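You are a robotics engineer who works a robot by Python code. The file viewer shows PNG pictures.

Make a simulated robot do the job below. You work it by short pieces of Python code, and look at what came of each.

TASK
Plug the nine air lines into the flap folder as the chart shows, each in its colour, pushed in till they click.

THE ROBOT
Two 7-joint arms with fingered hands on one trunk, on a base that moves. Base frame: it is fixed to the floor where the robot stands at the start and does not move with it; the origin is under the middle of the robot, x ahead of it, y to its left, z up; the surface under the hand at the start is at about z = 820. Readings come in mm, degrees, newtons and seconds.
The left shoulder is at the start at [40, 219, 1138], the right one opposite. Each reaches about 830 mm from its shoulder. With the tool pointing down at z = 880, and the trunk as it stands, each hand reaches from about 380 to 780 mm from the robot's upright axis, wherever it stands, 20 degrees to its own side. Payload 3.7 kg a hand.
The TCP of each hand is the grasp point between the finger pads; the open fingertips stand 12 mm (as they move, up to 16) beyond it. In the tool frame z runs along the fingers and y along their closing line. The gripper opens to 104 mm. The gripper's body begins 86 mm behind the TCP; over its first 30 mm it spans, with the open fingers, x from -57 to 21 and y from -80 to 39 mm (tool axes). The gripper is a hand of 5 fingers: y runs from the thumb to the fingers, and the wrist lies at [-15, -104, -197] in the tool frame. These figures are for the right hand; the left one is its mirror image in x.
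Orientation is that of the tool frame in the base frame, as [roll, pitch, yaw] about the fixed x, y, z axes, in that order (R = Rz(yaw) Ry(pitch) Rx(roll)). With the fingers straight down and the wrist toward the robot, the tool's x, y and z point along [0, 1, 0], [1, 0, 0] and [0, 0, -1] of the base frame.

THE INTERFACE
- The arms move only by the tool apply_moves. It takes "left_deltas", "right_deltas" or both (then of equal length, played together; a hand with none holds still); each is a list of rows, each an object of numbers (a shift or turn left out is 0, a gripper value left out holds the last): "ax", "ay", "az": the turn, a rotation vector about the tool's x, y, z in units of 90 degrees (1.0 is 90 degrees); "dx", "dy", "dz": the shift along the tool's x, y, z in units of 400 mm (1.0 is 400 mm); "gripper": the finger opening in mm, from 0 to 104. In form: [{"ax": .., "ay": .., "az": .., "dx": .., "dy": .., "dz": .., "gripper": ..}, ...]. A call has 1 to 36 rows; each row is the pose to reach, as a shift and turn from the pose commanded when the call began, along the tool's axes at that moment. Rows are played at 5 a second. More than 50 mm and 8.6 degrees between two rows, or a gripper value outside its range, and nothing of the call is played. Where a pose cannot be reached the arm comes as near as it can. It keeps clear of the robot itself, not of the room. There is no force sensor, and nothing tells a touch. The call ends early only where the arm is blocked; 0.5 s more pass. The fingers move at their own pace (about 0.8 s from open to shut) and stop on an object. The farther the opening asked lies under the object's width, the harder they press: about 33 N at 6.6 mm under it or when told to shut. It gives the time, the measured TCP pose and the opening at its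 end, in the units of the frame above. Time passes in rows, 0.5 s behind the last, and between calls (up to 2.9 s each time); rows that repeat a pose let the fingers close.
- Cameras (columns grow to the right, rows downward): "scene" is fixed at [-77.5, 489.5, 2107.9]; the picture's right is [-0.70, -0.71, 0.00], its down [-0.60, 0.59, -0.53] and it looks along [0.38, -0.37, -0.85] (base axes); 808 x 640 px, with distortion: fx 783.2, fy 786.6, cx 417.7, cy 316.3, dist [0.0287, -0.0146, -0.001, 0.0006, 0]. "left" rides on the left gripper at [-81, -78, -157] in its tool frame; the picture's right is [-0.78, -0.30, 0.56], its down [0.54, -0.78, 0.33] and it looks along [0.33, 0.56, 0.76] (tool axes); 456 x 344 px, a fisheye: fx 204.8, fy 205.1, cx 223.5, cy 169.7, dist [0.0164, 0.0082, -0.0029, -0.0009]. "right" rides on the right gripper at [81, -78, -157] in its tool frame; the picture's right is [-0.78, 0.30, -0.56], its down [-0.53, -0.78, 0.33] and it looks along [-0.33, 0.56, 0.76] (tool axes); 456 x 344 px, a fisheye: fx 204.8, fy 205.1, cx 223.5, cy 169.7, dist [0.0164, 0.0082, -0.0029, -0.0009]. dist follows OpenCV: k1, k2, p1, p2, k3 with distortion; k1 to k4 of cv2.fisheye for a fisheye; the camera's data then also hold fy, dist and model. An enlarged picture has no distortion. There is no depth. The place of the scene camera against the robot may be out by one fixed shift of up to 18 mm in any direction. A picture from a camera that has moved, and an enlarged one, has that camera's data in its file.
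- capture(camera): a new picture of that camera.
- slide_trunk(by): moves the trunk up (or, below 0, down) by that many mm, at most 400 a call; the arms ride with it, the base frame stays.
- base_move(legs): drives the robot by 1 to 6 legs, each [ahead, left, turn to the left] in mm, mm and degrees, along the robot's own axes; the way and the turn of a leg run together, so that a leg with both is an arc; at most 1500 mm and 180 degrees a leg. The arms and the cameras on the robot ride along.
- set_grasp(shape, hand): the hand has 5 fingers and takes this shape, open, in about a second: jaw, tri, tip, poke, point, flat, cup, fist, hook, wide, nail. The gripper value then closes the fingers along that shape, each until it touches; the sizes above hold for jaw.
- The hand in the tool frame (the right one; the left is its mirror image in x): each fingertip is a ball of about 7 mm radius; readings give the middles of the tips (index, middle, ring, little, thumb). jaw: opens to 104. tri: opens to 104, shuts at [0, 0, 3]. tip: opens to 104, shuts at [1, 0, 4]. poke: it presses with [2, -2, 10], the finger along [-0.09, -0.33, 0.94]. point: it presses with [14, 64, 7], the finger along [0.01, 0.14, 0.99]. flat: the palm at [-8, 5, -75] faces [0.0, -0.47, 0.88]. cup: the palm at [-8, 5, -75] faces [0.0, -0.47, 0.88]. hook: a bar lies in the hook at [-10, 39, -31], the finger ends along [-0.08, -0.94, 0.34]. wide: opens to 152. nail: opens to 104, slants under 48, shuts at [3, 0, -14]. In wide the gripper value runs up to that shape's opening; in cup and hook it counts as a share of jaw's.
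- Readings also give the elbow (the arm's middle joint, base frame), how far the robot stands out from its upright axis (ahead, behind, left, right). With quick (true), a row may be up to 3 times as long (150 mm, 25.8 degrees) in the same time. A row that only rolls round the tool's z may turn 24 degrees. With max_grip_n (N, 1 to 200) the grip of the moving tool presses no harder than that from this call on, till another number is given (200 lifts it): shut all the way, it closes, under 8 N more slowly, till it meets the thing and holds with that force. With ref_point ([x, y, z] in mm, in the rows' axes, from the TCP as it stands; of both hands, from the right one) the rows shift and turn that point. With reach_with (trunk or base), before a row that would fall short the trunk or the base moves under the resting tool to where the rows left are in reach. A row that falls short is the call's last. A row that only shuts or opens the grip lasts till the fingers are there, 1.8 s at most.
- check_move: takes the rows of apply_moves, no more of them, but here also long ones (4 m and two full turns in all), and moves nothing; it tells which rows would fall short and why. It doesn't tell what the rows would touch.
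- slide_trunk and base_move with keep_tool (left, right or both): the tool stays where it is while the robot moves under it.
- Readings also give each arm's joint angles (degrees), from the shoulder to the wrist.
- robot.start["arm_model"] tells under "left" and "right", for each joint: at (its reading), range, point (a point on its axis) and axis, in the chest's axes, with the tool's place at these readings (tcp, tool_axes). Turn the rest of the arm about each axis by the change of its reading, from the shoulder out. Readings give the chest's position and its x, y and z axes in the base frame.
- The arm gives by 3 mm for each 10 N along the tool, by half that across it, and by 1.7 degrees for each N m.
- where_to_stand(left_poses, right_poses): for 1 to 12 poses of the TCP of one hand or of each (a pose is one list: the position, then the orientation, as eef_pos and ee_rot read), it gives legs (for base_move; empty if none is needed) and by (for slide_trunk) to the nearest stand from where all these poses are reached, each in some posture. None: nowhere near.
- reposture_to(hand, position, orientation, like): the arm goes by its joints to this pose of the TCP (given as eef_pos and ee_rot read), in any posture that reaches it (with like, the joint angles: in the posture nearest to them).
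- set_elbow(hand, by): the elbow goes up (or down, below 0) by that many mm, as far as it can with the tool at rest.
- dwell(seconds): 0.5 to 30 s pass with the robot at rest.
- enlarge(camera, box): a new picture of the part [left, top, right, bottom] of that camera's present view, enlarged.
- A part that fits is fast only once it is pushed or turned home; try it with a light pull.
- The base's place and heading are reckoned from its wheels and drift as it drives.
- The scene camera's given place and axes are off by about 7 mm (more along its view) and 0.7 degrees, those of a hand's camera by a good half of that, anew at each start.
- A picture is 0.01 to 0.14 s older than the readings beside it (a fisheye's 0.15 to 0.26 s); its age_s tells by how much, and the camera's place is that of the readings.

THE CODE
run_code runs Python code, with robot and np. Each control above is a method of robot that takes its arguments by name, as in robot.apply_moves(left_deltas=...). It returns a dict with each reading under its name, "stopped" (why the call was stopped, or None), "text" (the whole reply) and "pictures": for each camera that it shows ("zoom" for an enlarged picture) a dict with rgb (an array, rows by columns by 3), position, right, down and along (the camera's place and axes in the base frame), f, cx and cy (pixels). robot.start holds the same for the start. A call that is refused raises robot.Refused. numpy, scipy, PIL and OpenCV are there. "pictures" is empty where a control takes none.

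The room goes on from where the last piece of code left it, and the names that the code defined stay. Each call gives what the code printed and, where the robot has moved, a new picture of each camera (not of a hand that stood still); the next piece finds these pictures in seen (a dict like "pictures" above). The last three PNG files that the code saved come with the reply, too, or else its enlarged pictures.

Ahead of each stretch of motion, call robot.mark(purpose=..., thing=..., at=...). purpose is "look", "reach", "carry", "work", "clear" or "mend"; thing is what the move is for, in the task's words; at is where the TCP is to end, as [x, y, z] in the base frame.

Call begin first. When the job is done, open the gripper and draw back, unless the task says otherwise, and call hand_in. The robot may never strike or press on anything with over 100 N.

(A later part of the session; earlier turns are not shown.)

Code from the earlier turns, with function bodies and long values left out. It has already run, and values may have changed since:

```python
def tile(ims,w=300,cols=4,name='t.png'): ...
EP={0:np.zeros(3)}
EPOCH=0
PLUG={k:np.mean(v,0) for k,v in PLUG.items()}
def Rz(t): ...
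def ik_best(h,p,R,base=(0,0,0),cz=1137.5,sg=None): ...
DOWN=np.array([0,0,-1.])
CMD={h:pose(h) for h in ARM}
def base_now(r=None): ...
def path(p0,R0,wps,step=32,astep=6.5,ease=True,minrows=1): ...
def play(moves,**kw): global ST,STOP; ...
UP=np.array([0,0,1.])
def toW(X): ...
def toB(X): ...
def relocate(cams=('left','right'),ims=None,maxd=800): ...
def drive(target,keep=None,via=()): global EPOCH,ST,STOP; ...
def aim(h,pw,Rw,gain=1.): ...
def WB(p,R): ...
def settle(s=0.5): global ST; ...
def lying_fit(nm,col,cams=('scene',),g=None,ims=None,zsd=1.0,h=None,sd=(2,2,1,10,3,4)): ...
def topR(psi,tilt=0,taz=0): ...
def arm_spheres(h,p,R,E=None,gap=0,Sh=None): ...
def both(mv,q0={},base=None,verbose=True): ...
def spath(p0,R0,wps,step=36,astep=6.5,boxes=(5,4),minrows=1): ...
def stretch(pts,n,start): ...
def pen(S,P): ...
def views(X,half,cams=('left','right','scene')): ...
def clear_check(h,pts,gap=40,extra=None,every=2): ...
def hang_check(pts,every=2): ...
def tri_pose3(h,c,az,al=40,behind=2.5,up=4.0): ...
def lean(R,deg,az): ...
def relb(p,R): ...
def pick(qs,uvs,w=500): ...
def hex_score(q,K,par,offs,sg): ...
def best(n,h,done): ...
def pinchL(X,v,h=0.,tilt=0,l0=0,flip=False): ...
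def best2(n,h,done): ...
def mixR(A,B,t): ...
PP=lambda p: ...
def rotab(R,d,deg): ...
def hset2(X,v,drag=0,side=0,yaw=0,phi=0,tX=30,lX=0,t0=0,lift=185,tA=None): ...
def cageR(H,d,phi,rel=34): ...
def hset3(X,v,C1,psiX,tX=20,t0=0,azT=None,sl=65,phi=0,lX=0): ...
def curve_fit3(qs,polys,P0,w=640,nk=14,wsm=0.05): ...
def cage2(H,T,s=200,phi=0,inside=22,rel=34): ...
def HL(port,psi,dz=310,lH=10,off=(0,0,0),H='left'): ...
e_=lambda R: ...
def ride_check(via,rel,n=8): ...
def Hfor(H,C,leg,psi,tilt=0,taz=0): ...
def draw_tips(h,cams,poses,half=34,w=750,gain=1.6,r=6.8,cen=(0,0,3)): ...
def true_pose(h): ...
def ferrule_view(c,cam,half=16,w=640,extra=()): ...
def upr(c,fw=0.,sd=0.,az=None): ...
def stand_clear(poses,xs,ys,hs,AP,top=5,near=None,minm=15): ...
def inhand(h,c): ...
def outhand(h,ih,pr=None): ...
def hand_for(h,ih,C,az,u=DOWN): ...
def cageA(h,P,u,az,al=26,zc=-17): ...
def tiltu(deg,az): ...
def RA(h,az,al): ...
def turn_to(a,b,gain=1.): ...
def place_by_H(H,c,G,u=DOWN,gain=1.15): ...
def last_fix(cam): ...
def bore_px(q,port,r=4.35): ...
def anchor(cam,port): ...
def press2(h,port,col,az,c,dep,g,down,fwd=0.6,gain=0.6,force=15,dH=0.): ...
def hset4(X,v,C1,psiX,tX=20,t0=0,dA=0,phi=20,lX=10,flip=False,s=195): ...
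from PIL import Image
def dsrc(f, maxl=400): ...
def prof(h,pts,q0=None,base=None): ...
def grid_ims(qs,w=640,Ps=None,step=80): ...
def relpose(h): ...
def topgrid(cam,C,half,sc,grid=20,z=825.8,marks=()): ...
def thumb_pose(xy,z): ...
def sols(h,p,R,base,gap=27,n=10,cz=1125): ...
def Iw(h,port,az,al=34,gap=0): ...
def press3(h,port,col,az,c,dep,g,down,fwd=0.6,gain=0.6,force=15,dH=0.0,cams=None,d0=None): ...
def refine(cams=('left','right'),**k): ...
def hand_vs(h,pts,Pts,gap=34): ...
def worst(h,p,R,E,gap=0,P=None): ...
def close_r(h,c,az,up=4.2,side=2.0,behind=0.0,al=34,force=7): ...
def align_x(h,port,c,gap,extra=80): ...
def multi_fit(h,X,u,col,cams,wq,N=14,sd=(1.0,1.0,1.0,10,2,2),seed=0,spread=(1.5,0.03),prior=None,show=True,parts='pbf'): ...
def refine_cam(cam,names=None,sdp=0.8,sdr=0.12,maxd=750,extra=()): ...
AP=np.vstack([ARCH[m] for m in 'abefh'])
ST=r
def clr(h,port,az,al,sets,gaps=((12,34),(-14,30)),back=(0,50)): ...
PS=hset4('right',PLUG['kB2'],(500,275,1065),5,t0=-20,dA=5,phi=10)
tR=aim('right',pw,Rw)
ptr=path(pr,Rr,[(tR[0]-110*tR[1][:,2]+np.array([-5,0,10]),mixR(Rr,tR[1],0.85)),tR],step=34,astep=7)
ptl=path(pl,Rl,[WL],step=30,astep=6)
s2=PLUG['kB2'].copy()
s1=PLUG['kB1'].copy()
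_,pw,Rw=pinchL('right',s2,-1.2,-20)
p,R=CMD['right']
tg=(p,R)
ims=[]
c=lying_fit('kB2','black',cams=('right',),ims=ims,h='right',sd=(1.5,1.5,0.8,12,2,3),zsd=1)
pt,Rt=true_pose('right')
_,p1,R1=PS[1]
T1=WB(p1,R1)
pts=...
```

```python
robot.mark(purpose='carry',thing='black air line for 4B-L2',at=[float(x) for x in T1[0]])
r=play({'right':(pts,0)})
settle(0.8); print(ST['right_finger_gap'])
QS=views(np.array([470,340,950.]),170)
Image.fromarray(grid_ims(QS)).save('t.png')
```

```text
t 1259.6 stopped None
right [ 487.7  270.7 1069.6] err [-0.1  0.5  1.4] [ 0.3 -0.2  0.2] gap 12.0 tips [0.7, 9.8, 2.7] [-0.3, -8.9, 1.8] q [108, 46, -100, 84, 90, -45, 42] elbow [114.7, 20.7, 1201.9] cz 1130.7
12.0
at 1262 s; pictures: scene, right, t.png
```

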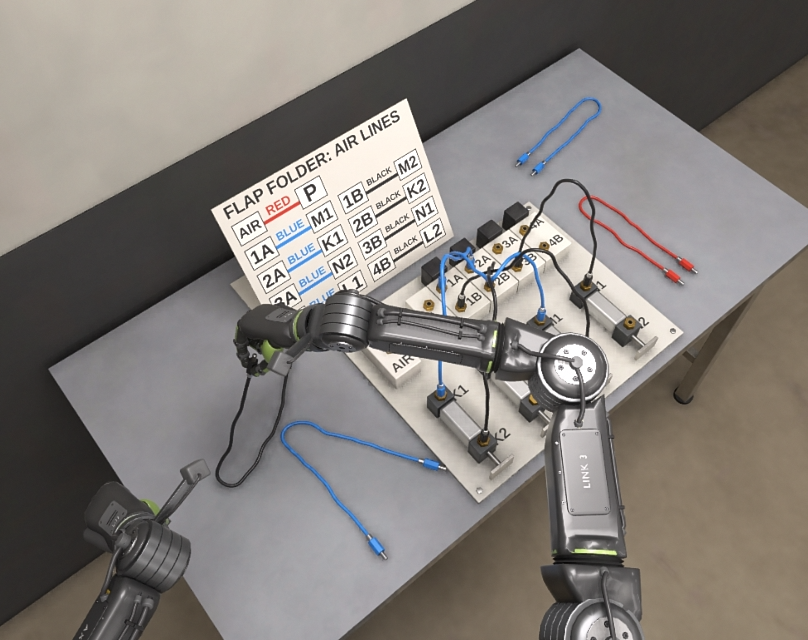

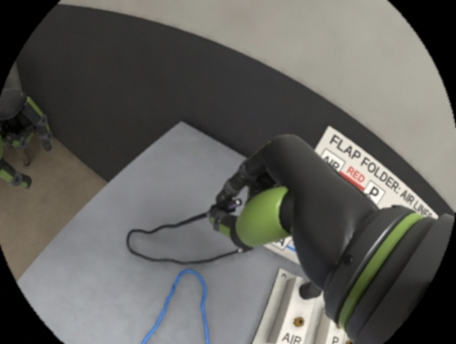

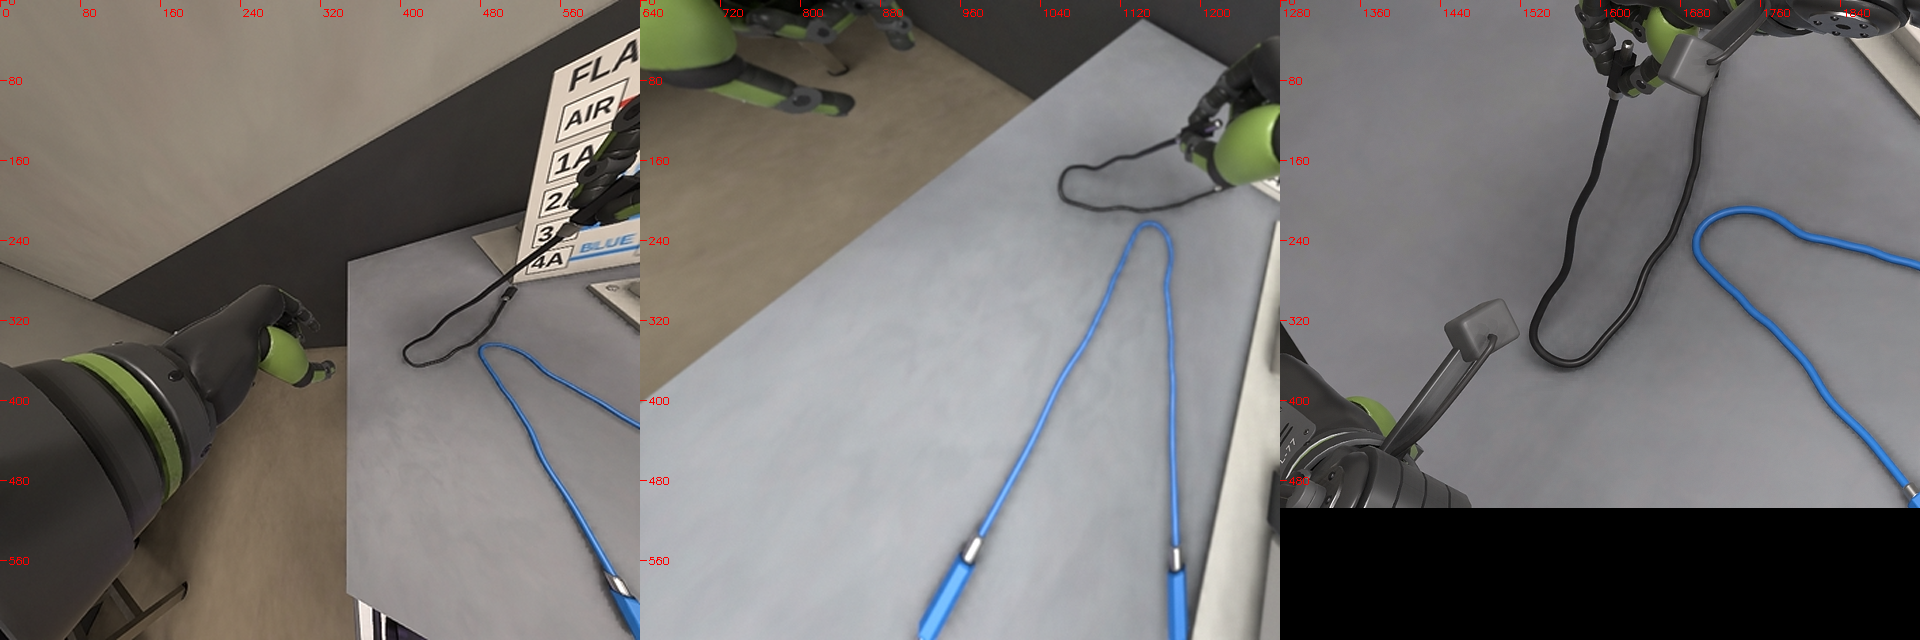

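```python
polys=[[(560,238),(530,260),(500,283),(475,303),(450,315),(435,332),(415,342),(404,352),(408,363),(425,365),(445,357),(470,342),(490,322),(503,303)],
[(1175,140),(1150,150),(1130,157),(1110,158),(1100,166),(1075,167),(1062,178),(1062,195),(1080,205),(1110,208),(1145,211),(1180,203),(1215,190)],
[(1613,100),(1603,140),(1595,180),(1578,205),(1570,240),(1565,272),(1545,298),(1534,330),(1540,355),(1570,366),(1595,350),(1620,320),(1640,290),(1650,265),(1675,232),(1690,190),(1700,140),(1705,100)]]
A_=pick(QS,[(566,232),(1179,138),(1615,94)],w=640); B_=pick(QS[:2],[(505,299),(1217,189)],w=640)
pt,Rt=true_pose('right'); C0=pt+Rt@np.array([0,0,3.]); print(C0)
P0=np.array([A_+(A_-np.array([497,325,990]))/np.linalg.norm(A_-np.array([497,325,990]))*19,A_,(497,325,990),(495,370,935),(492,410,890),(480,425,862),(468,405,850),(475,360,842),(500,310,832),(530,260,826),B_],float)
T=curve_fit3(QS,polys,P0,nk=14,wsm=0.06); print(len(T)*10); print(T[::2].round().astype(int).tolist())
Image.fromarray(grid_ims(QS,Ps=[T])).save('t.png')
for s_ in (185,200):
  for phi in (0,15,30):
    pc_,Rc_=cage2('left',T,s_,phi); m_,q_,E_=ik_best('left',*WB(pc_,Rc_),base_now()[0],1125,-1)
    print(s_,phi,pc_.round(),'psi',round(np.degrees(np.arctan2(Rc_[1,1],Rc_[0,1]))),'z',Rc_[:,2].round(2),'x',Rc_[:,0].round(2),round(m_),q_.round(),'other leg',round(-pen(arm_spheres('left',pc_,Rc_,None,34),T[28:]).max()))
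```

```text
picked [ 500.6  281.  1048.6] [0.3 0.3 0.5]
picked [586.  182.5 822.3] [1.1 1.1]
[ 499.13960001  274.35375445 1067.68743005]
rms 1.72
580
[[500, 271, 1063], [500, 282, 1046], [500, 292, 1028], [498, 301, 1011], [497, 310, 993], [498, 320, 975], [501, 330, 958], [503, 339, 941], [501, 346, 922], [498, 355, 905], [498, 368, 890], [500, 382, 876], [499, 393, 859], [496, 399, 840], [488, 399, 822], [476, 388, 827], [469, 374, 840], [468, 357, 849], [472, 338, 853], [480, 320, 853], [490, 302, 850], [497, 286, 842], [505, 270, 833], [516, 255, 826], [529, 241, 821], [543, 227, 818], [556, 212, 816], [570, 197, 815], [584, 184, 816]]
185 0 [499. 350. 884.] psi 5 z [ 0.04 -0.41 -0.91] x [-0.08  0.91 -0.42] 26 [ 82.   3. -91.  60.  55. -51.  83.] other leg 19
185 15 [502. 351. 885.] psi 18 z [ 0.25 -0.37 -0.89] x [-0.23  0.88 -0.43] 24 [ 79.   1. -90.  65.  33. -62. 104.] other leg 16
185 30 [506. 353. 885.] psi 32 z [ 0.44 -0.28 -0.85] x [-0.36  0.82 -0.45] 18 [ 76.  -5. -89.  64.  18. -74. 117.] other leg 17
200 0 [498. 362. 873.] psi 3 z [ 0.02 -0.35 -0.94] x [-0.06  0.94 -0.35] 25 [ 82.   2. -91.  59.  55. -53.  78.] other leg 11
200 15 [502. 362. 873.] psi 16 z [ 0.23 -0.31 -0.92] x [-0.2   0.91 -0.36] 24 [ 79.   1. -90.  65.  34. -62. 100.] other leg 9
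200 30 [506. 364. 874.] psi 29 z [ 0.43 -0.23 -0.87] x [-0.33  0.86 -0.39] 19 [ 75.  -4. -90.  64.  17. -74. 114.] other leg 11
at 1265 s; pictures: t.png
```

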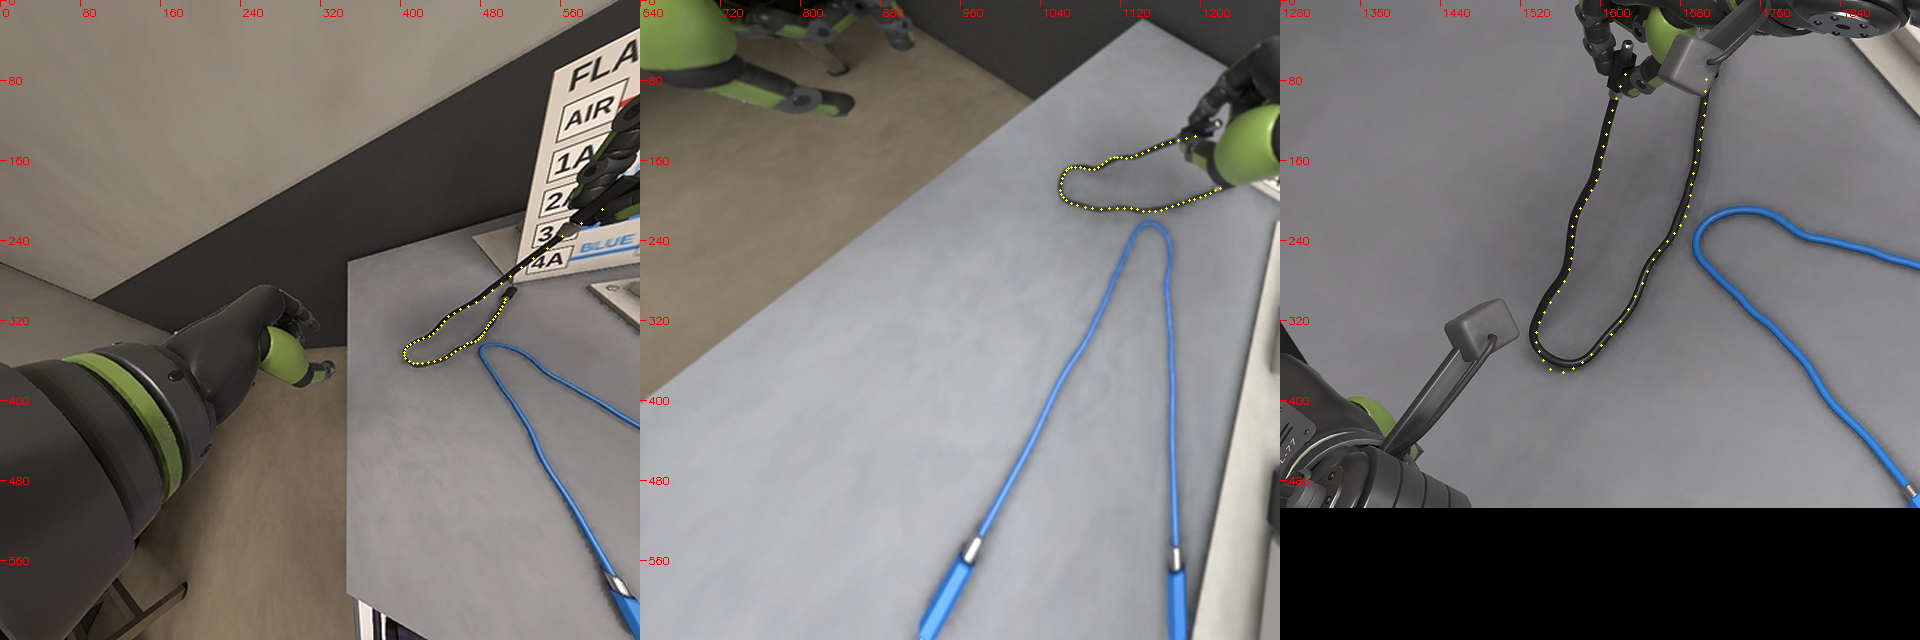

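```python
QS0=QS; polys0=polys
pc_,Rc_=cage2('left',T,198,12)
pre=aim('left',pc_-62*Rc_[:,2],Rc_)
pts=path(*CMD['left'],[pre],step=28,astep=6)
both({'left':pts}); both({'left':pts+[aim('left',pc_,Rc_)]})
robot.mark(purpose='reach',thing='tube of the black air line for 4B-L2',at=[float(x) for x in WB(pc_,Rc_)[0]])
r=play({'left':(pts,44)}); settle(0.5)
QS=views(T[19],95)
Image.fromarray(grid_ims(QS,Ps=[T])).save('t.png')
```

```text
left 8 rows; min margin 30 end 30 jump 4 q [81, 7, -83, 73, 38, -67, 95] elbow [ 201.  693. 1083.]
  arms gap 62 at row 7 spheres [25, 8] end 62
left 9 rows; min margin 24 end 24 jump 11 q [77, 1, -87, 63, 34, -60, 96] elbow [ 196.  660. 1059.]
  arms gap 52 at row 8 spheres [24, 5] end 52
t 1267.0 stopped None
left [480.5 380.1 931.1] err [-0.6  2.6  1.9] [ 0.1 -0.1  0.1] gap 40.8 tips [-0.7, 28.9, 4.5] [0.1, -29.3, 3.5] q [84, 8, -87, 76, 40, -67, 98] elbow [201.9, 699.7, 1097.2] cz 1129.7
at 1267 s; pictures: scene, left, t.png
```

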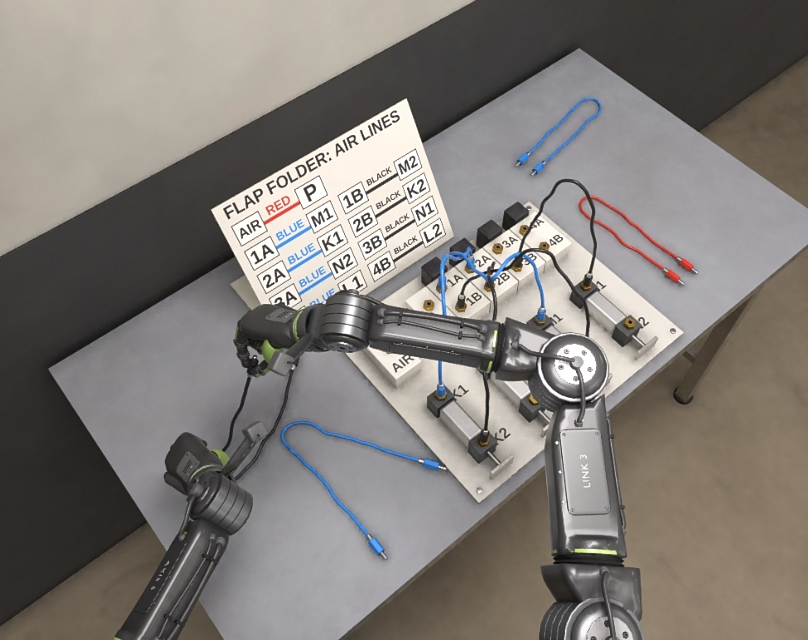

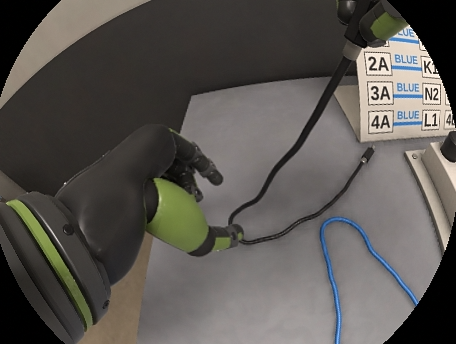

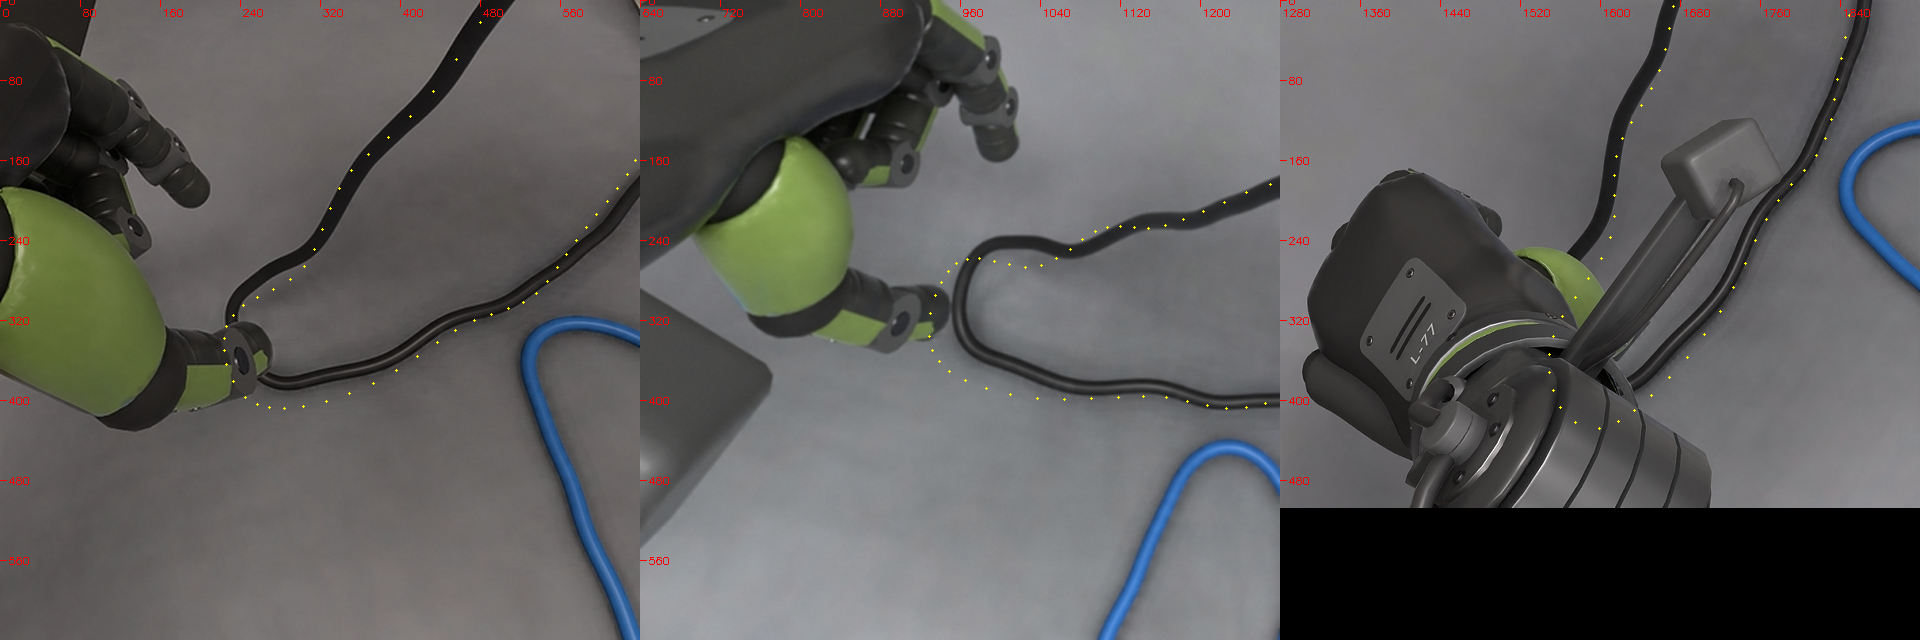

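```python
polys=[[(497,5),(470,40),(440,85),(400,125),(365,160),(340,200),(315,240),(285,258),(255,275),(235,300),(233,320),(262,375),(290,383),(340,376),(390,365),(430,333),(480,313),(520,293),(560,265),(600,228),(635,190)],
[(1275,187),(1230,205),(1195,220),(1150,220),(1110,235),(1075,250),(1030,243),(990,248),(965,275),(962,320),(980,350),(1030,372),(1080,387),(1160,387),(1220,401),(1275,401)],
[(1670,5),(1660,50),(1640,85),(1618,125),(1610,175),(1600,225),(1575,255),(1640,385),(1675,345),(1710,305),(1730,265),(1755,215),(1800,170),(1830,115),(1850,60),(1865,5)]]
T0=T.copy(); T0[:,2]=np.maximum(T0[:,2],828)
T=curve_fit3(QS,polys,T0,nk=16,wsm=0.08); print(len(T)*10); print(T[::2].round().astype(int).tolist())
pc_,Rc_=cage2('left',T,195,12); print(pc_.round(),Rc_.round(2),'other leg',round(-pen(arm_spheres('left',pc_,Rc_,None,34),T[27:]).max()))
tips=np.array([pc_+Rc_@np.array(t) for t in ((0,24,4),(0,-25,3),(0,0,-18))])
Image.fromarray(grid_ims(QS,Ps=[T,tips])).save('t.png'); both({'left':[aim('left',pc_,Rc_)]});
```

```text
rms 0.64
520
[[500, 271, 1062], [502, 279, 1044], [504, 287, 1025], [506, 295, 1007], [507, 302, 989], [508, 310, 970], [512, 319, 953], [515, 329, 936], [513, 339, 919], [509, 349, 902], [510, 363, 888], [512, 378, 874], [509, 389, 858], [502, 392, 840], [493, 388, 823], [486, 372, 818], [484, 355, 828], [482, 338, 839], [486, 321, 846], [495, 303, 845], [502, 286, 836], [509, 269, 828], [519, 253, 824], [530, 236, 821], [542, 220, 820], [554, 205, 819]]
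[513. 355. 874.] [[-0.19  0.96  0.19]
 [ 0.93  0.24 -0.28]
 [-0.31  0.13 -0.94]] other leg 21
left 1 rows; min margin 20 end 20 jump 20 q [79, -3, -89, 56, 37, -60, 92] elbow [ 196.  637. 1068.]
  arms gap 38 at row 0 spheres [24, 5] end 38
at 1267 s; pictures: t.png
```

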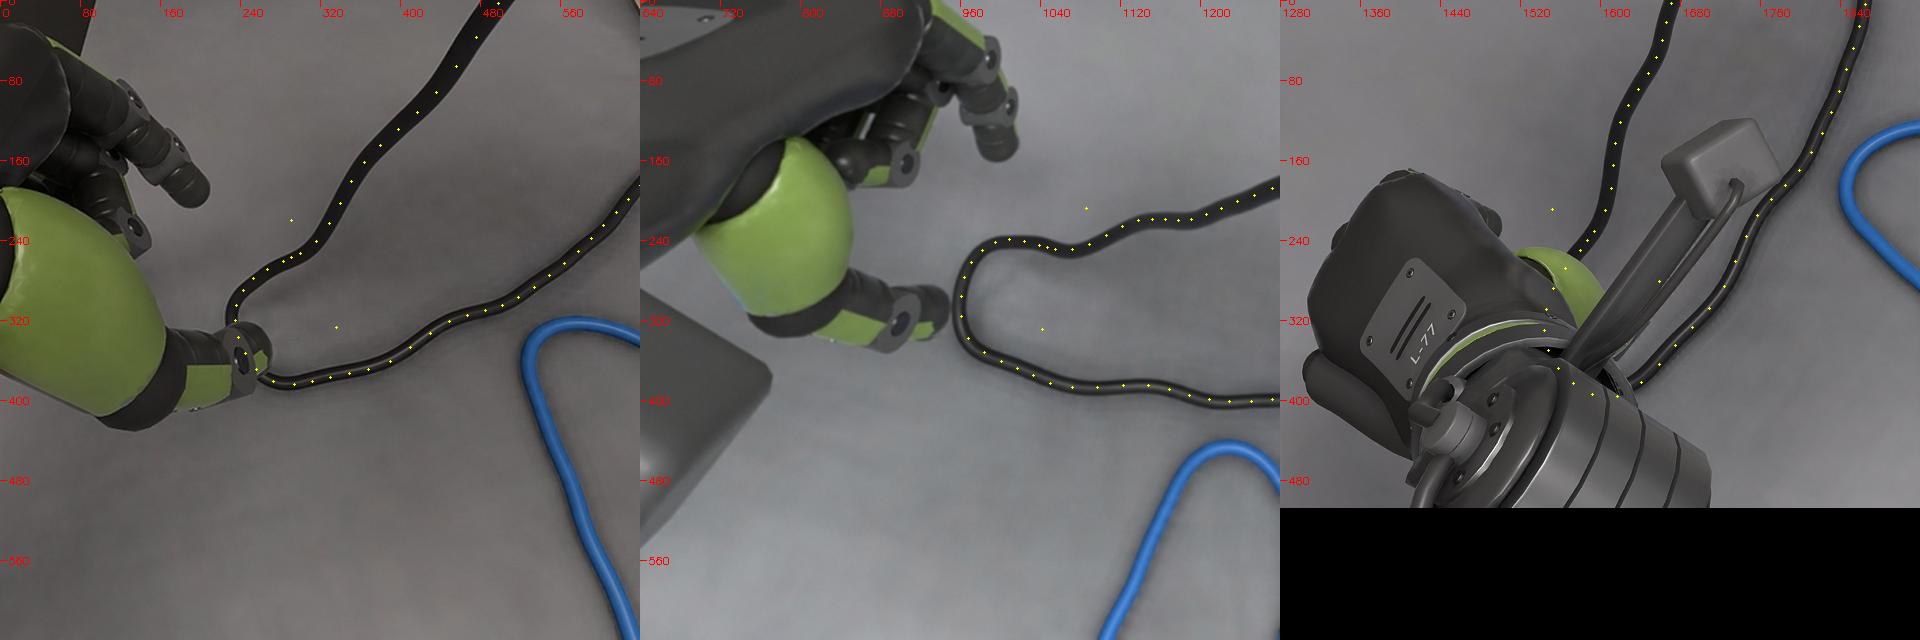

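```python
tg=aim('left',pc_+np.array([-2,2,4.0]),Rc_)
pts=path(*CMD['left'],[(tg[0]-30*tg[1][:,2],tg[1]),tg],step=16,minrows=4)
both({'left':pts})
g=list(np.linspace(44,32,len(pts)))
r=play({'left':(pts+[tg,tg],g+[16,0])},max_grip_n=200); settle(0.5)
print(ST['left_finger_gap'],ST['left_fingertips'],ST['right_finger_gap'])
QS=views(T[19],75)
Image.fromarray(grid_ims(QS,Ps=[T])).save('t.png')
```

```text
left 6 rows; min margin 20 end 20 jump 5 q [77, -3, -86, 57, 34, -62, 91] elbow [ 195.  640. 1062.]
  arms gap 38 at row 3 spheres [25, 7] end 39
t 1271.1 stopped None
left [501.6 352.9 877. ] err [0.9 1.  2.2] [-0.3 -0.  -0. ] gap 0.0 tips [-1.6, 5.7, 4.8] [0.1, -6.1, 3.6] q [80, -1, -91, 60, 37, -61, 95] elbow [203.0, 645.7, 1075.2] cz 1131.9
0.0 [[-2.3, 2.7, 4.4], [8.4, -5.0, -53.2], [24.7, -7.1, -61.2], [35.4, -7.4, -67.8], [1.0, -2.8, 1.2]] 11.2
at 1272 s; pictures: scene, left, t.png
```

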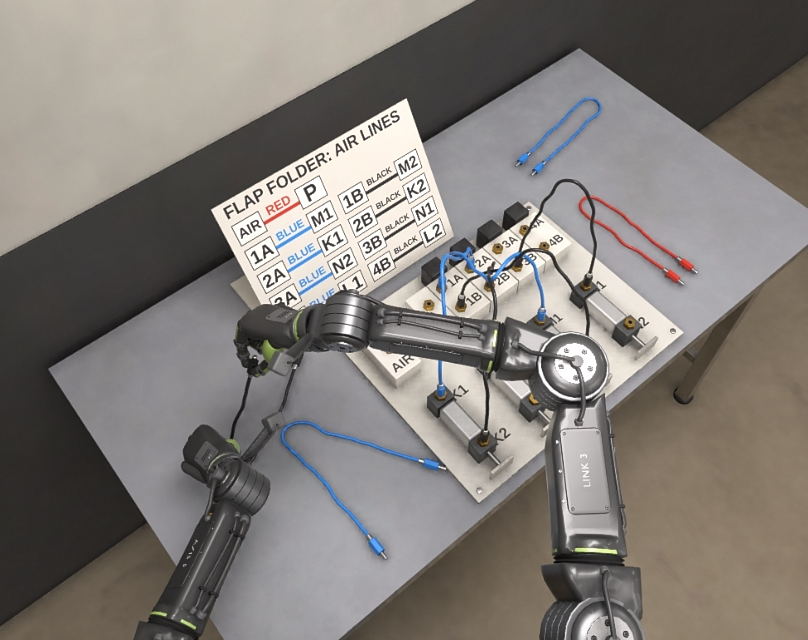

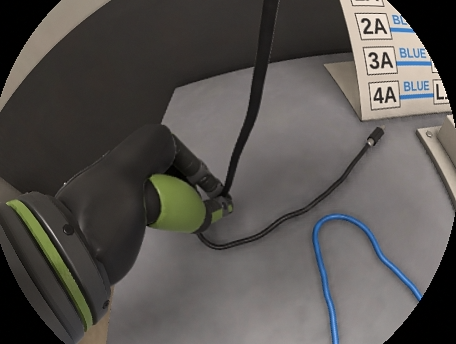

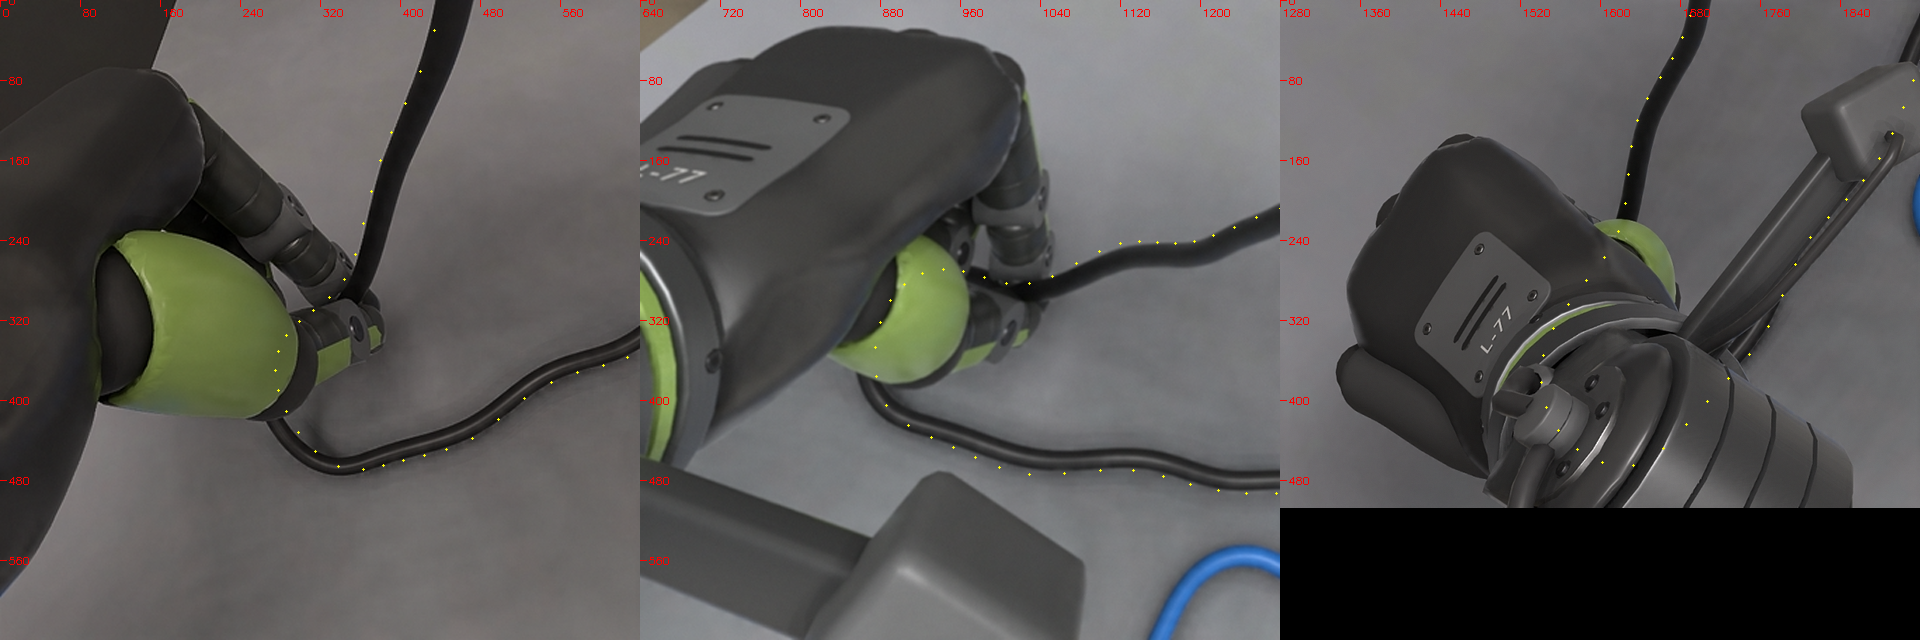

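```python
pl,Rl=CMD['left']; pr,Rr=CMD['right']
RHt=lean(topR(0),10,180)
Ht=toB(np.array([460,420,1215.])); Ct=Ht+np.array([-20,-100,-152])
ptl=spath(pl,Rl,[(toB(np.array([505,430,965.])),mixR(Rl,RHt,0.3)),(toB(np.array([485,465,1090.])),mixR(Rl,RHt,0.7)),(Ht,RHt)],step=30)
Rr2=lean(Rr,8,-85)
n=len(ptl); fr=np.array([max(0,(p[2]-1050)/(Ht[2]-1050)) for p,R in ptl])
ptr=[(pr+(Ct-pr)*f,mixR(Rr,Rr2,f)) for f in fr]
both({'left':ptl,'right':ptr}); clear_check('right',ptr,14)
print([round(np.linalg.norm(a[0]-b_[0])) for a,b_ in zip(ptl,ptr)])
robot.mark(purpose='carry',thing='black air line for 4B-L2',at=[float(x) for x in Ht])
r=play({'left':(ptl,0),'right':(ptr,0)}); settle(0.5)
print(ST['left_finger_gap'],ST['right_finger_gap'])
QS=views(np.array([450,380,1070.]),190)
Image.fromarray(grid_ims(QS)).save('t.png')
```

```text
left 20 rows; min margin 21 end 24 jump 4 q [115, 1, -78, 58, 65, -88, 55] elbow [ 173.  660. 1270.]
right 20 rows; min margin 44 end 44 jump 3 q [105, 52, -97, 100, 81, -43, 60] elbow [  91.    1. 1187.]
  arms gap 39 at row 0 spheres [24, 5] end 82
right (tube, chart/knob, lowest): [(-152, 238, 1055), (-152, 238, 1055), (-152, 238, 1055), (-152, 238, 1055), (-152, 238, 1055), (-151, 251, 1054), (-151, 260, 1052), (-151, 267, 1051), (-151, 271, 1050), (-151, 272, 1050)]
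[210, 209, 206, 203, 198, 194, 190, 185, 184, 186, 185, 181, 177, 175, 175, 177, 180, 182, 183, 183]
t 1276.3 stopped None
left [ 448.4  417.3 1215. ] err [-0.7  0.6  0. ] [-0.2  0.1 -0.1] gap 0.0 tips [-2.3, 2.7, 4.4] [1.0, -2.8, 1.2] q [116, 3, -78, 61, 67, -88, 56] elbow [174.5, 669.9, 1274.8] cz 1131.6
right [ 428.9  317.  1063.9] err [-0.2  0.3  0.9] [-0.4 -0.2  0.1] gap 0.0 tips [1.7, 4.3, 3.4] [-0.3, -4.4, 3.1] q [109, 51, -101, 101, 81, -42, 62] elbow [91.8, 0.5, 1197.1] cz 1131.6
0.0 0.0
at 1278 s; pictures: scene, right, left, t.png
```

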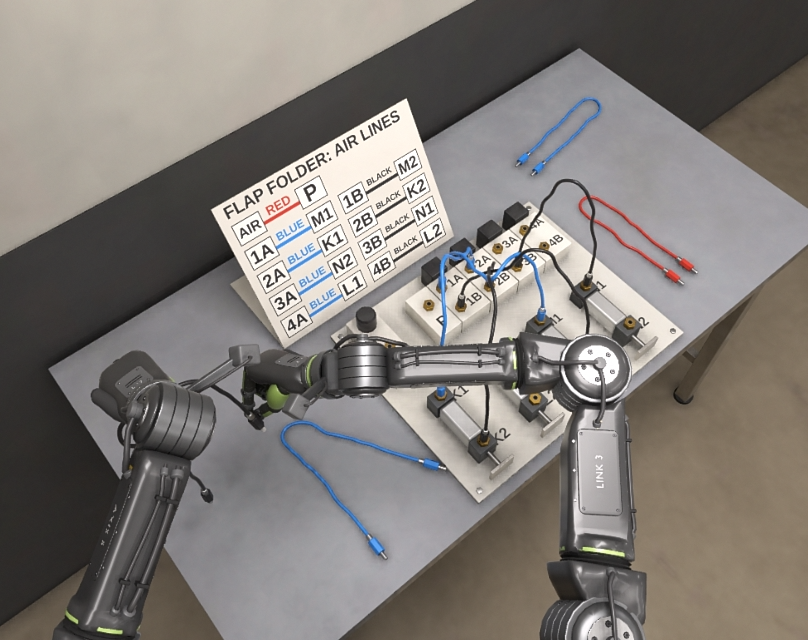

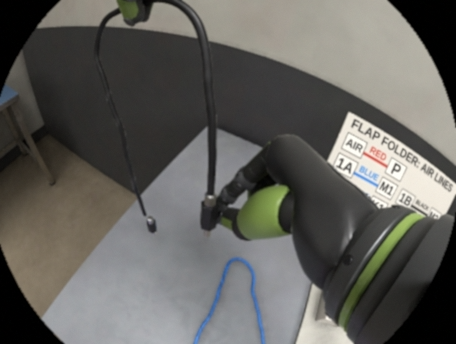

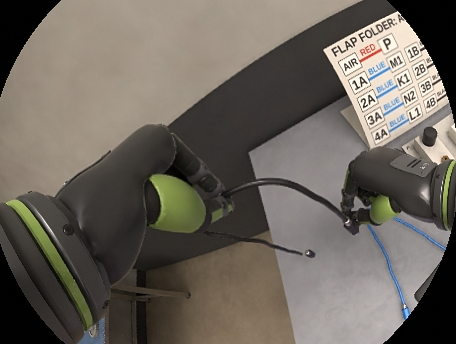

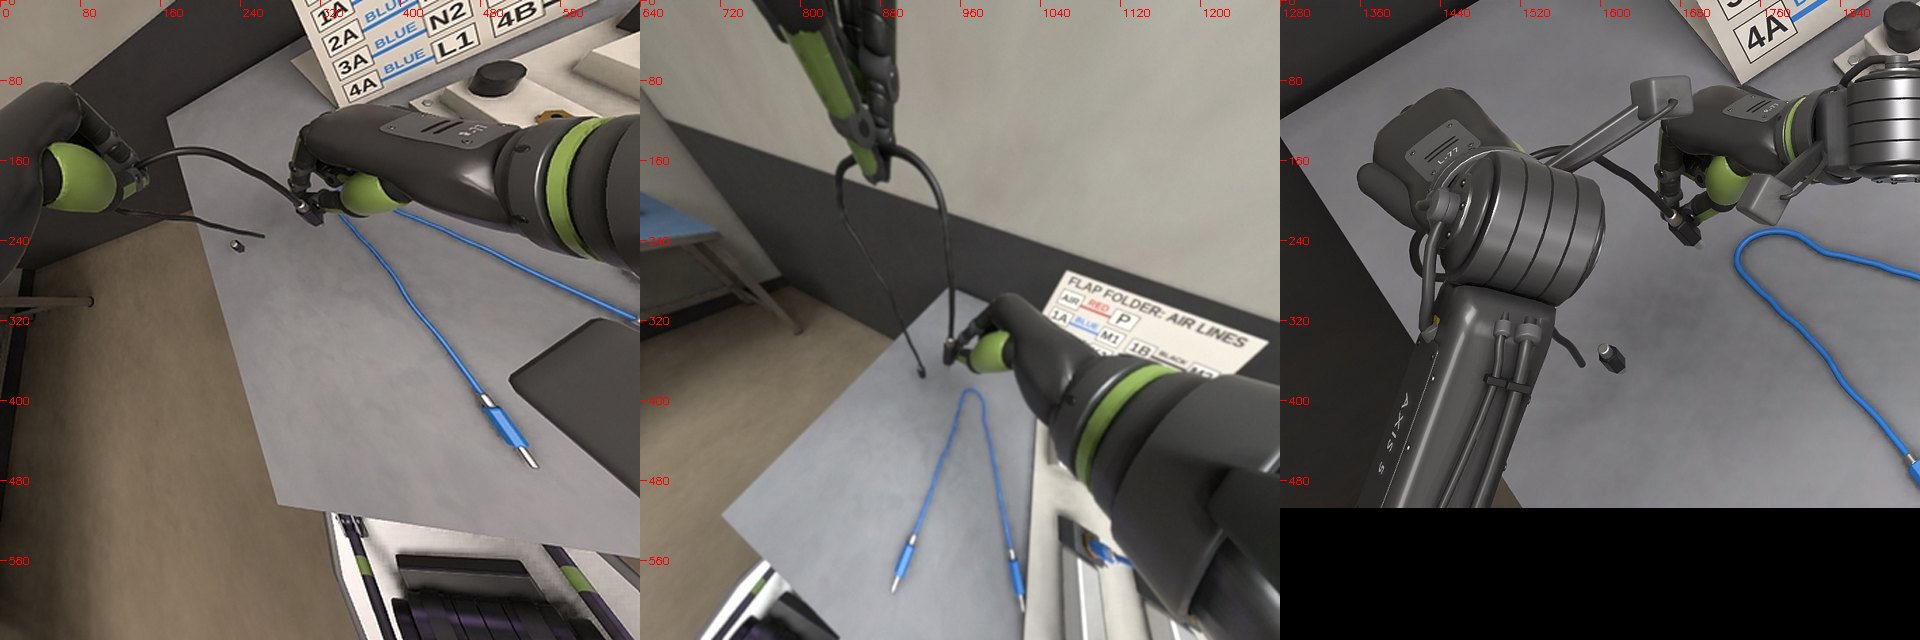

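```python
pr,Rr=CMD['right']; pl,Rl=CMD['left']
TRt=relb([470,-280,1225],lean(topR(20),25,215))
ptr=path(pr,Rr,[(pr+np.array([-5,-60,45]),Rr),TRt],step=36,astep=7)
relH=(np.array([450,70,1240.]),Rz(np.radians(-58))@RHt); HT=relb(*relH)
ptl=[(pl,Rl)]*3+spath(pl,Rl,[HT],step=30,astep=6)
both({'left':ptl,'right':ptr}); clear_check('right',ptr,44)
robot.mark(purpose='carry',thing='black air line for 4B-L2',at=[float(x) for x in HT[0]])
r=play({'right':(ptr,44),'left':(ptl,0)})
r=robot.set_grasp(shape='tri',hand='right'); ST=r
settle(1.0)
QS=views(toW(HT[0])+np.array([-30,0,-190]),170)
Image.fromarray(grid_ims(QS)).save('t.png')
```

```text
left 20 rows; min margin 24 end 29 jump 5 q [105, 34, -54, 93, 100, -86, 9] elbow [ 147.  840. 1213.]
right 9 rows; min margin 36 end 36 jump 7 q [121, 75, -80, 108, 97, -65, 22] elbow [ -28.  -63. 1189.]
  arms gap 75 at row 1 spheres [24, 25] end 282
right (tube, chart/knob, lowest): [(-158, 269, 1058), (-171, 276, 1100), (-191, 317, 1131), (-205, 359, 1121), (-215, 385, 1129)]
t 1282.6 stopped None
right [ 315.6  172.3 1221.8] err [-0.6 -0.5 -3.2] [0.2 0.1 0.2] gap 45.1 tips [-0.6, 29.3, 3.9] [-0.4, -30.5, 3.3] q [130, 75, -90, 109, 99, -63, 23] elbow [-33.3, -67.4, 1196.3] cz 1128.8
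left [ 296.4  525.6 1241.4] err [-0.4  2.8  1.4] [-0.4  0.   0.2] gap 0.0 tips [-2.3, 2.7, 4.4] [-0.6, -3.1, 1.3] q [107, 36, -56, 93, 103, -85, 9] elbow [140.6, 843.3, 1218.9] cz 1128.8
at 1286 s; pictures: scene, right, left, t.png
```

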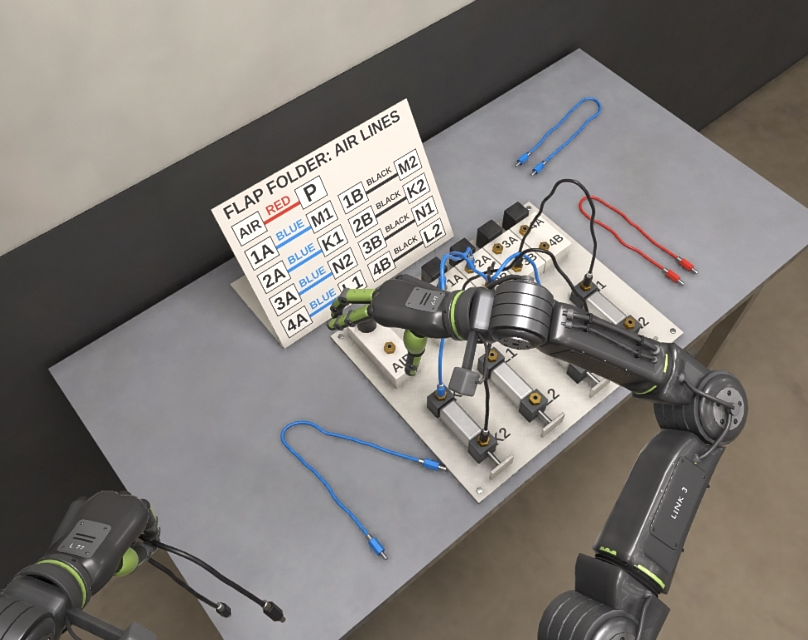

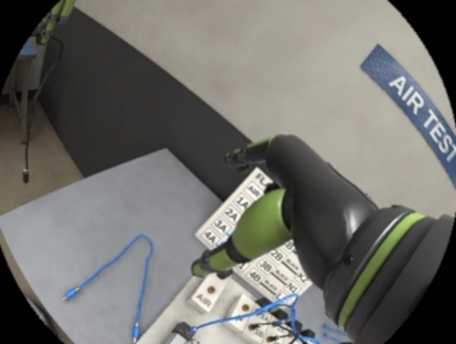

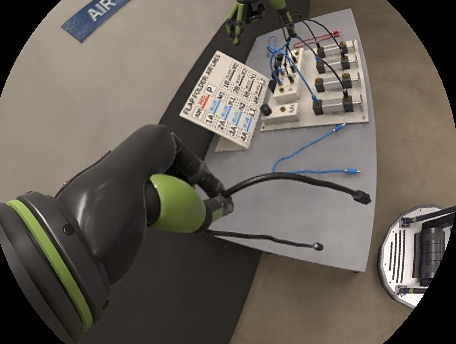

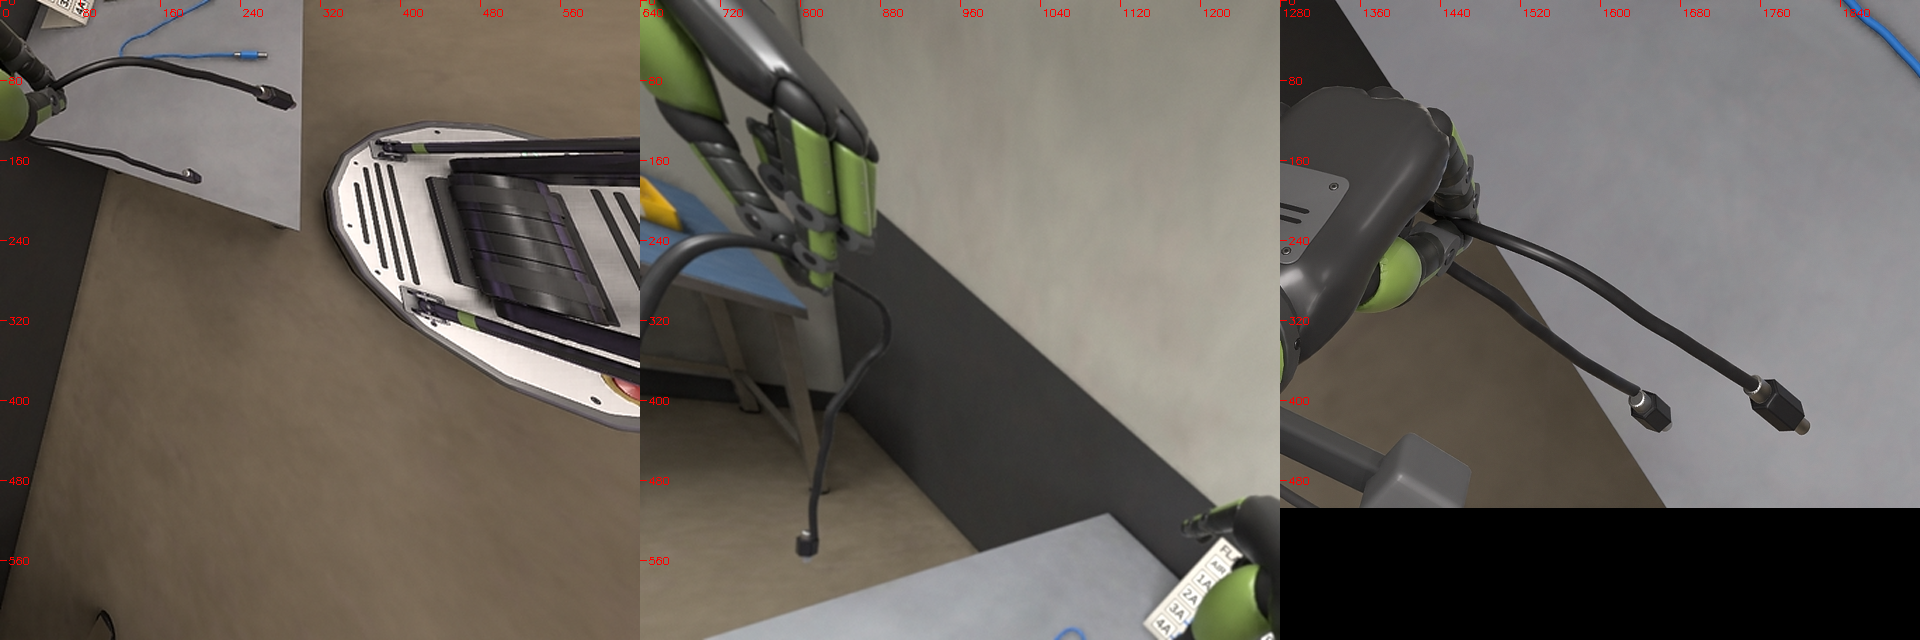

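```python
Cl=pick(QS,[(191,177),(807,546),(1651,412)],w=640); Cs=pick([QS[0],QS[2]],[(277,97),(1781-640,405)],w=640)
pH,RH0=true_pose('left'); PSI0=np.degrees(np.arctan2(RH0[1,1],RH0[0,1])); OFF={'long':Cl-pH,'short':Cs-pH}; H='left'; X='right'
print(pH,PSI0,OFF)
for psi in (-40,-52):
    HB=Hfor('left',PP('4B')+UP*39,'long',psi); print(psi,HB[0].round(),(HB[0]+Rz(np.radians(psi-PSI0))@OFF['short']).round())
    stand_clear([('left',)+HB,Iw('right','4B',245,gap=12),Iw('right','4B',245,gap=-14)],range(-220,21,40),range(-660,-300,50),range(-15,46,15),AP,top=4)
```

```text
picked [277.2 525.1 966.4] [9.6 6.8 8. ]
picked [ 190.2  472.1 1110.6] [2.7 2.7]
[ 304.42972813  527.77403876 1243.48633825] -57.356455861733046 {'long': array([ -27.25677105,   -2.65391157, -277.05493311]), 'short': array([-114.23237172,  -55.63224064, -132.90424124])}
-40 [ 440. -327. 1200.] [ 347. -414. 1067.]
   ((-100, -510, 15), [50, 44, 41], [151, 63, 64])
   ((-60, -510, 15), [51, 48, 45], [151, 63, 64])
   ((-60, -460, 15), [50, 46, 43], [151, 63, 64])
   ((-60, -410, 15), [44, 43, 40], [151, 63, 64])
-52 [ 441. -333. 1200.] [ 333. -399. 1067.]
   ((-100, -510, 15), [44, 44, 41], [145, 63, 64])
   ((-60, -510, 15), [44, 48, 45], [136, 63, 64])
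   ((-60, -460, 15), [47, 46, 43], [146, 63, 64])
   ((-20, -460, 0), [44, 46, 42], [129, 63, 64])
at 1289 s; pictures: none, as the robot has not moved
```

```python
OFF['long']=np.array([-20,3,-275.])
VIA=[(-335,380,0),(-335,-520,2),(-85,-535,9)]
HB=Hfor('left',PP('4B')+UP*39,'long',-46)
for p_ in [('left',)+HB,Iw('right','4B',245,gap=12),Iw('right','4B',245,gap=-14)]: print(ik_best(*p_,VIA[-1],1128,-1)[0])
ride_check(VIA,{'left':relpose('left'),'right':relpose('right')},n=12)
```

```text
46.09728360180512
41.218542002328206
40.6364170946936
(-335, 380, 0) {'left': [515, 511, 506, 503, 500, 496, 491, 487, 484, 481, 478, 476], 'long': [489, 481, 473, 466, 460, 454, 449, 444, 440, 437, 434, 432], 'short': [455, 451, 447, 444, 442, 440, 439, 439, 439, 440, 442, 445], 'right': [219, 220, 221, 224, 222, 221, 222, 224, 227, 231, 237, 243]}
(-335, -520, 2) {'left': [476, 414, 354, 303, 266, 247, 231, 202, 200, 222, 237, 261], 'long': [432, 356, 283, 215, 159, 132, 149, 137, 109, 135, 193, 234], 'short': [445, 383, 329, 287, 262, 255, 251, 221, 216, 237, 255, 282], 'right': [243, 222, 204, 172, 171, 196, 207, 244, 298, 361, 430, 502]}
(-85, -535, 9) {'left': [261, 246, 231, 216, 199, 183, 167, 153, 141, 130, 121, 115], 'long': [234, 213, 192, 172, 153, 134, 116, 100, 86, 76, 71, 73], 'short': [282, 264, 247, 230, 214, 199, 185, 172, 161, 152, 143, 137], 'right': [502, 490, 480, 471, 463, 456, 450, 446, 443, 441, 440, 441]}
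at 1289 s; pictures: none, as the robot has not moved
```

```python
robot.mark(purpose='carry',thing='black air line to 4B',at=[350,-395,1240])
drive(VIA[-1],via=VIA[:-1]); settle(0.5); relocate()
AZ=247; PORT='4B'
HB=Hfor('left',PP(PORT)+UP*(27+22),'long',-46)
tH=aim('left',*HB)
pl,Rl=CMD['left']; pr,Rr=CMD['right']
ptl=spath(pl,Rl,[(0.5*(pl+tH[0])+np.array([15,-20,10]),mixR(Rl,tH[1],0.5)),tH],step=24)
pw,Rw=tri_pose3('right',(PP(PORT)+UP*(27+14),DOWN),AZ,34,0,3.6)
tI=aim('right',pw-62*Rw[:,2],Rw)
ptr=path(pr,Rr,[(toB(np.array([390,-580,1080.])),mixR(Rr,tI[1],0.6)),(tI[0]-45*tI[1][:,2],tI[1]),tI],step=30,astep=6.5)
ptr=stretch(ptr,max(len(ptr),len(ptl)+2),(pr,Rr))
both({'left':ptl,'right':ptr}); clear_check('left',ptl,0); clear_check('right',ptr,34); hang_check(ptl)
```

```text
legs [[-192.5, -72.8, -0.3], [-15.7, -899.9, 2.0], [247.6, -38.9, 7.0]] now [-114.6 -520.3    7.4] stopped None t 1302.8 [('left', [322.0, -393.0, 1241.0]), ('right', [385.0, -739.0, 1223.0])]
drift [15.37 -8.72  0.63] n [('left', 7), ('right', 3)] rms 0.21
drift [15.35 -8.76  0.63] n [('left', 7), ('right', 3)] rms 0.2
left 13 rows; min margin 32 end 36 jump 4 q [105, 34, -65, 73, 102, -79, -9] elbow [ 135. -100. 1210.]
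right 23 rows; min margin 27 end 45 jump 10 q [69, 24, -65, 82, 119, -62, -126] elbow [ 246. -804. 1033.]
  arms gap 169 at row 22 spheres [0, 21] end 169
left (tube, chart/knob, lowest): [(-126, 432, 1163), (-125, 424, 1163), (-121, 400, 1162), (-115, 363, 1160), (-97, 333, 1154), (-88, 320, 1151), (-85, 318, 1150)]
right (tube, chart/knob, lowest): [(-432, 544, 1132), (-402, 518, 1112), (-367, 491, 1093), (-331, 465, 1077), (-296, 438, 1061), (-262, 412, 1047), (-230, 388, 1033), (-194, 363, 1020), (-156, 329, 1008), (-116, 295, 996), (-77, 259, 973), (-61, 233, 956)]
long to tubes [70, 72, 83, 94, 74, 60, 57] tip z [939, 939, 937, 929, 915, 907, 904]
short to tubes [179, 174, 162, 143, 117, 102, 99] tip z [1081, 1081, 1079, 1071, 1057, 1049, 1047]
at 1309 s; pictures: scene, right, left, 9128_zoom.png, 9129_zoom.png, 9130_zoom.png
```

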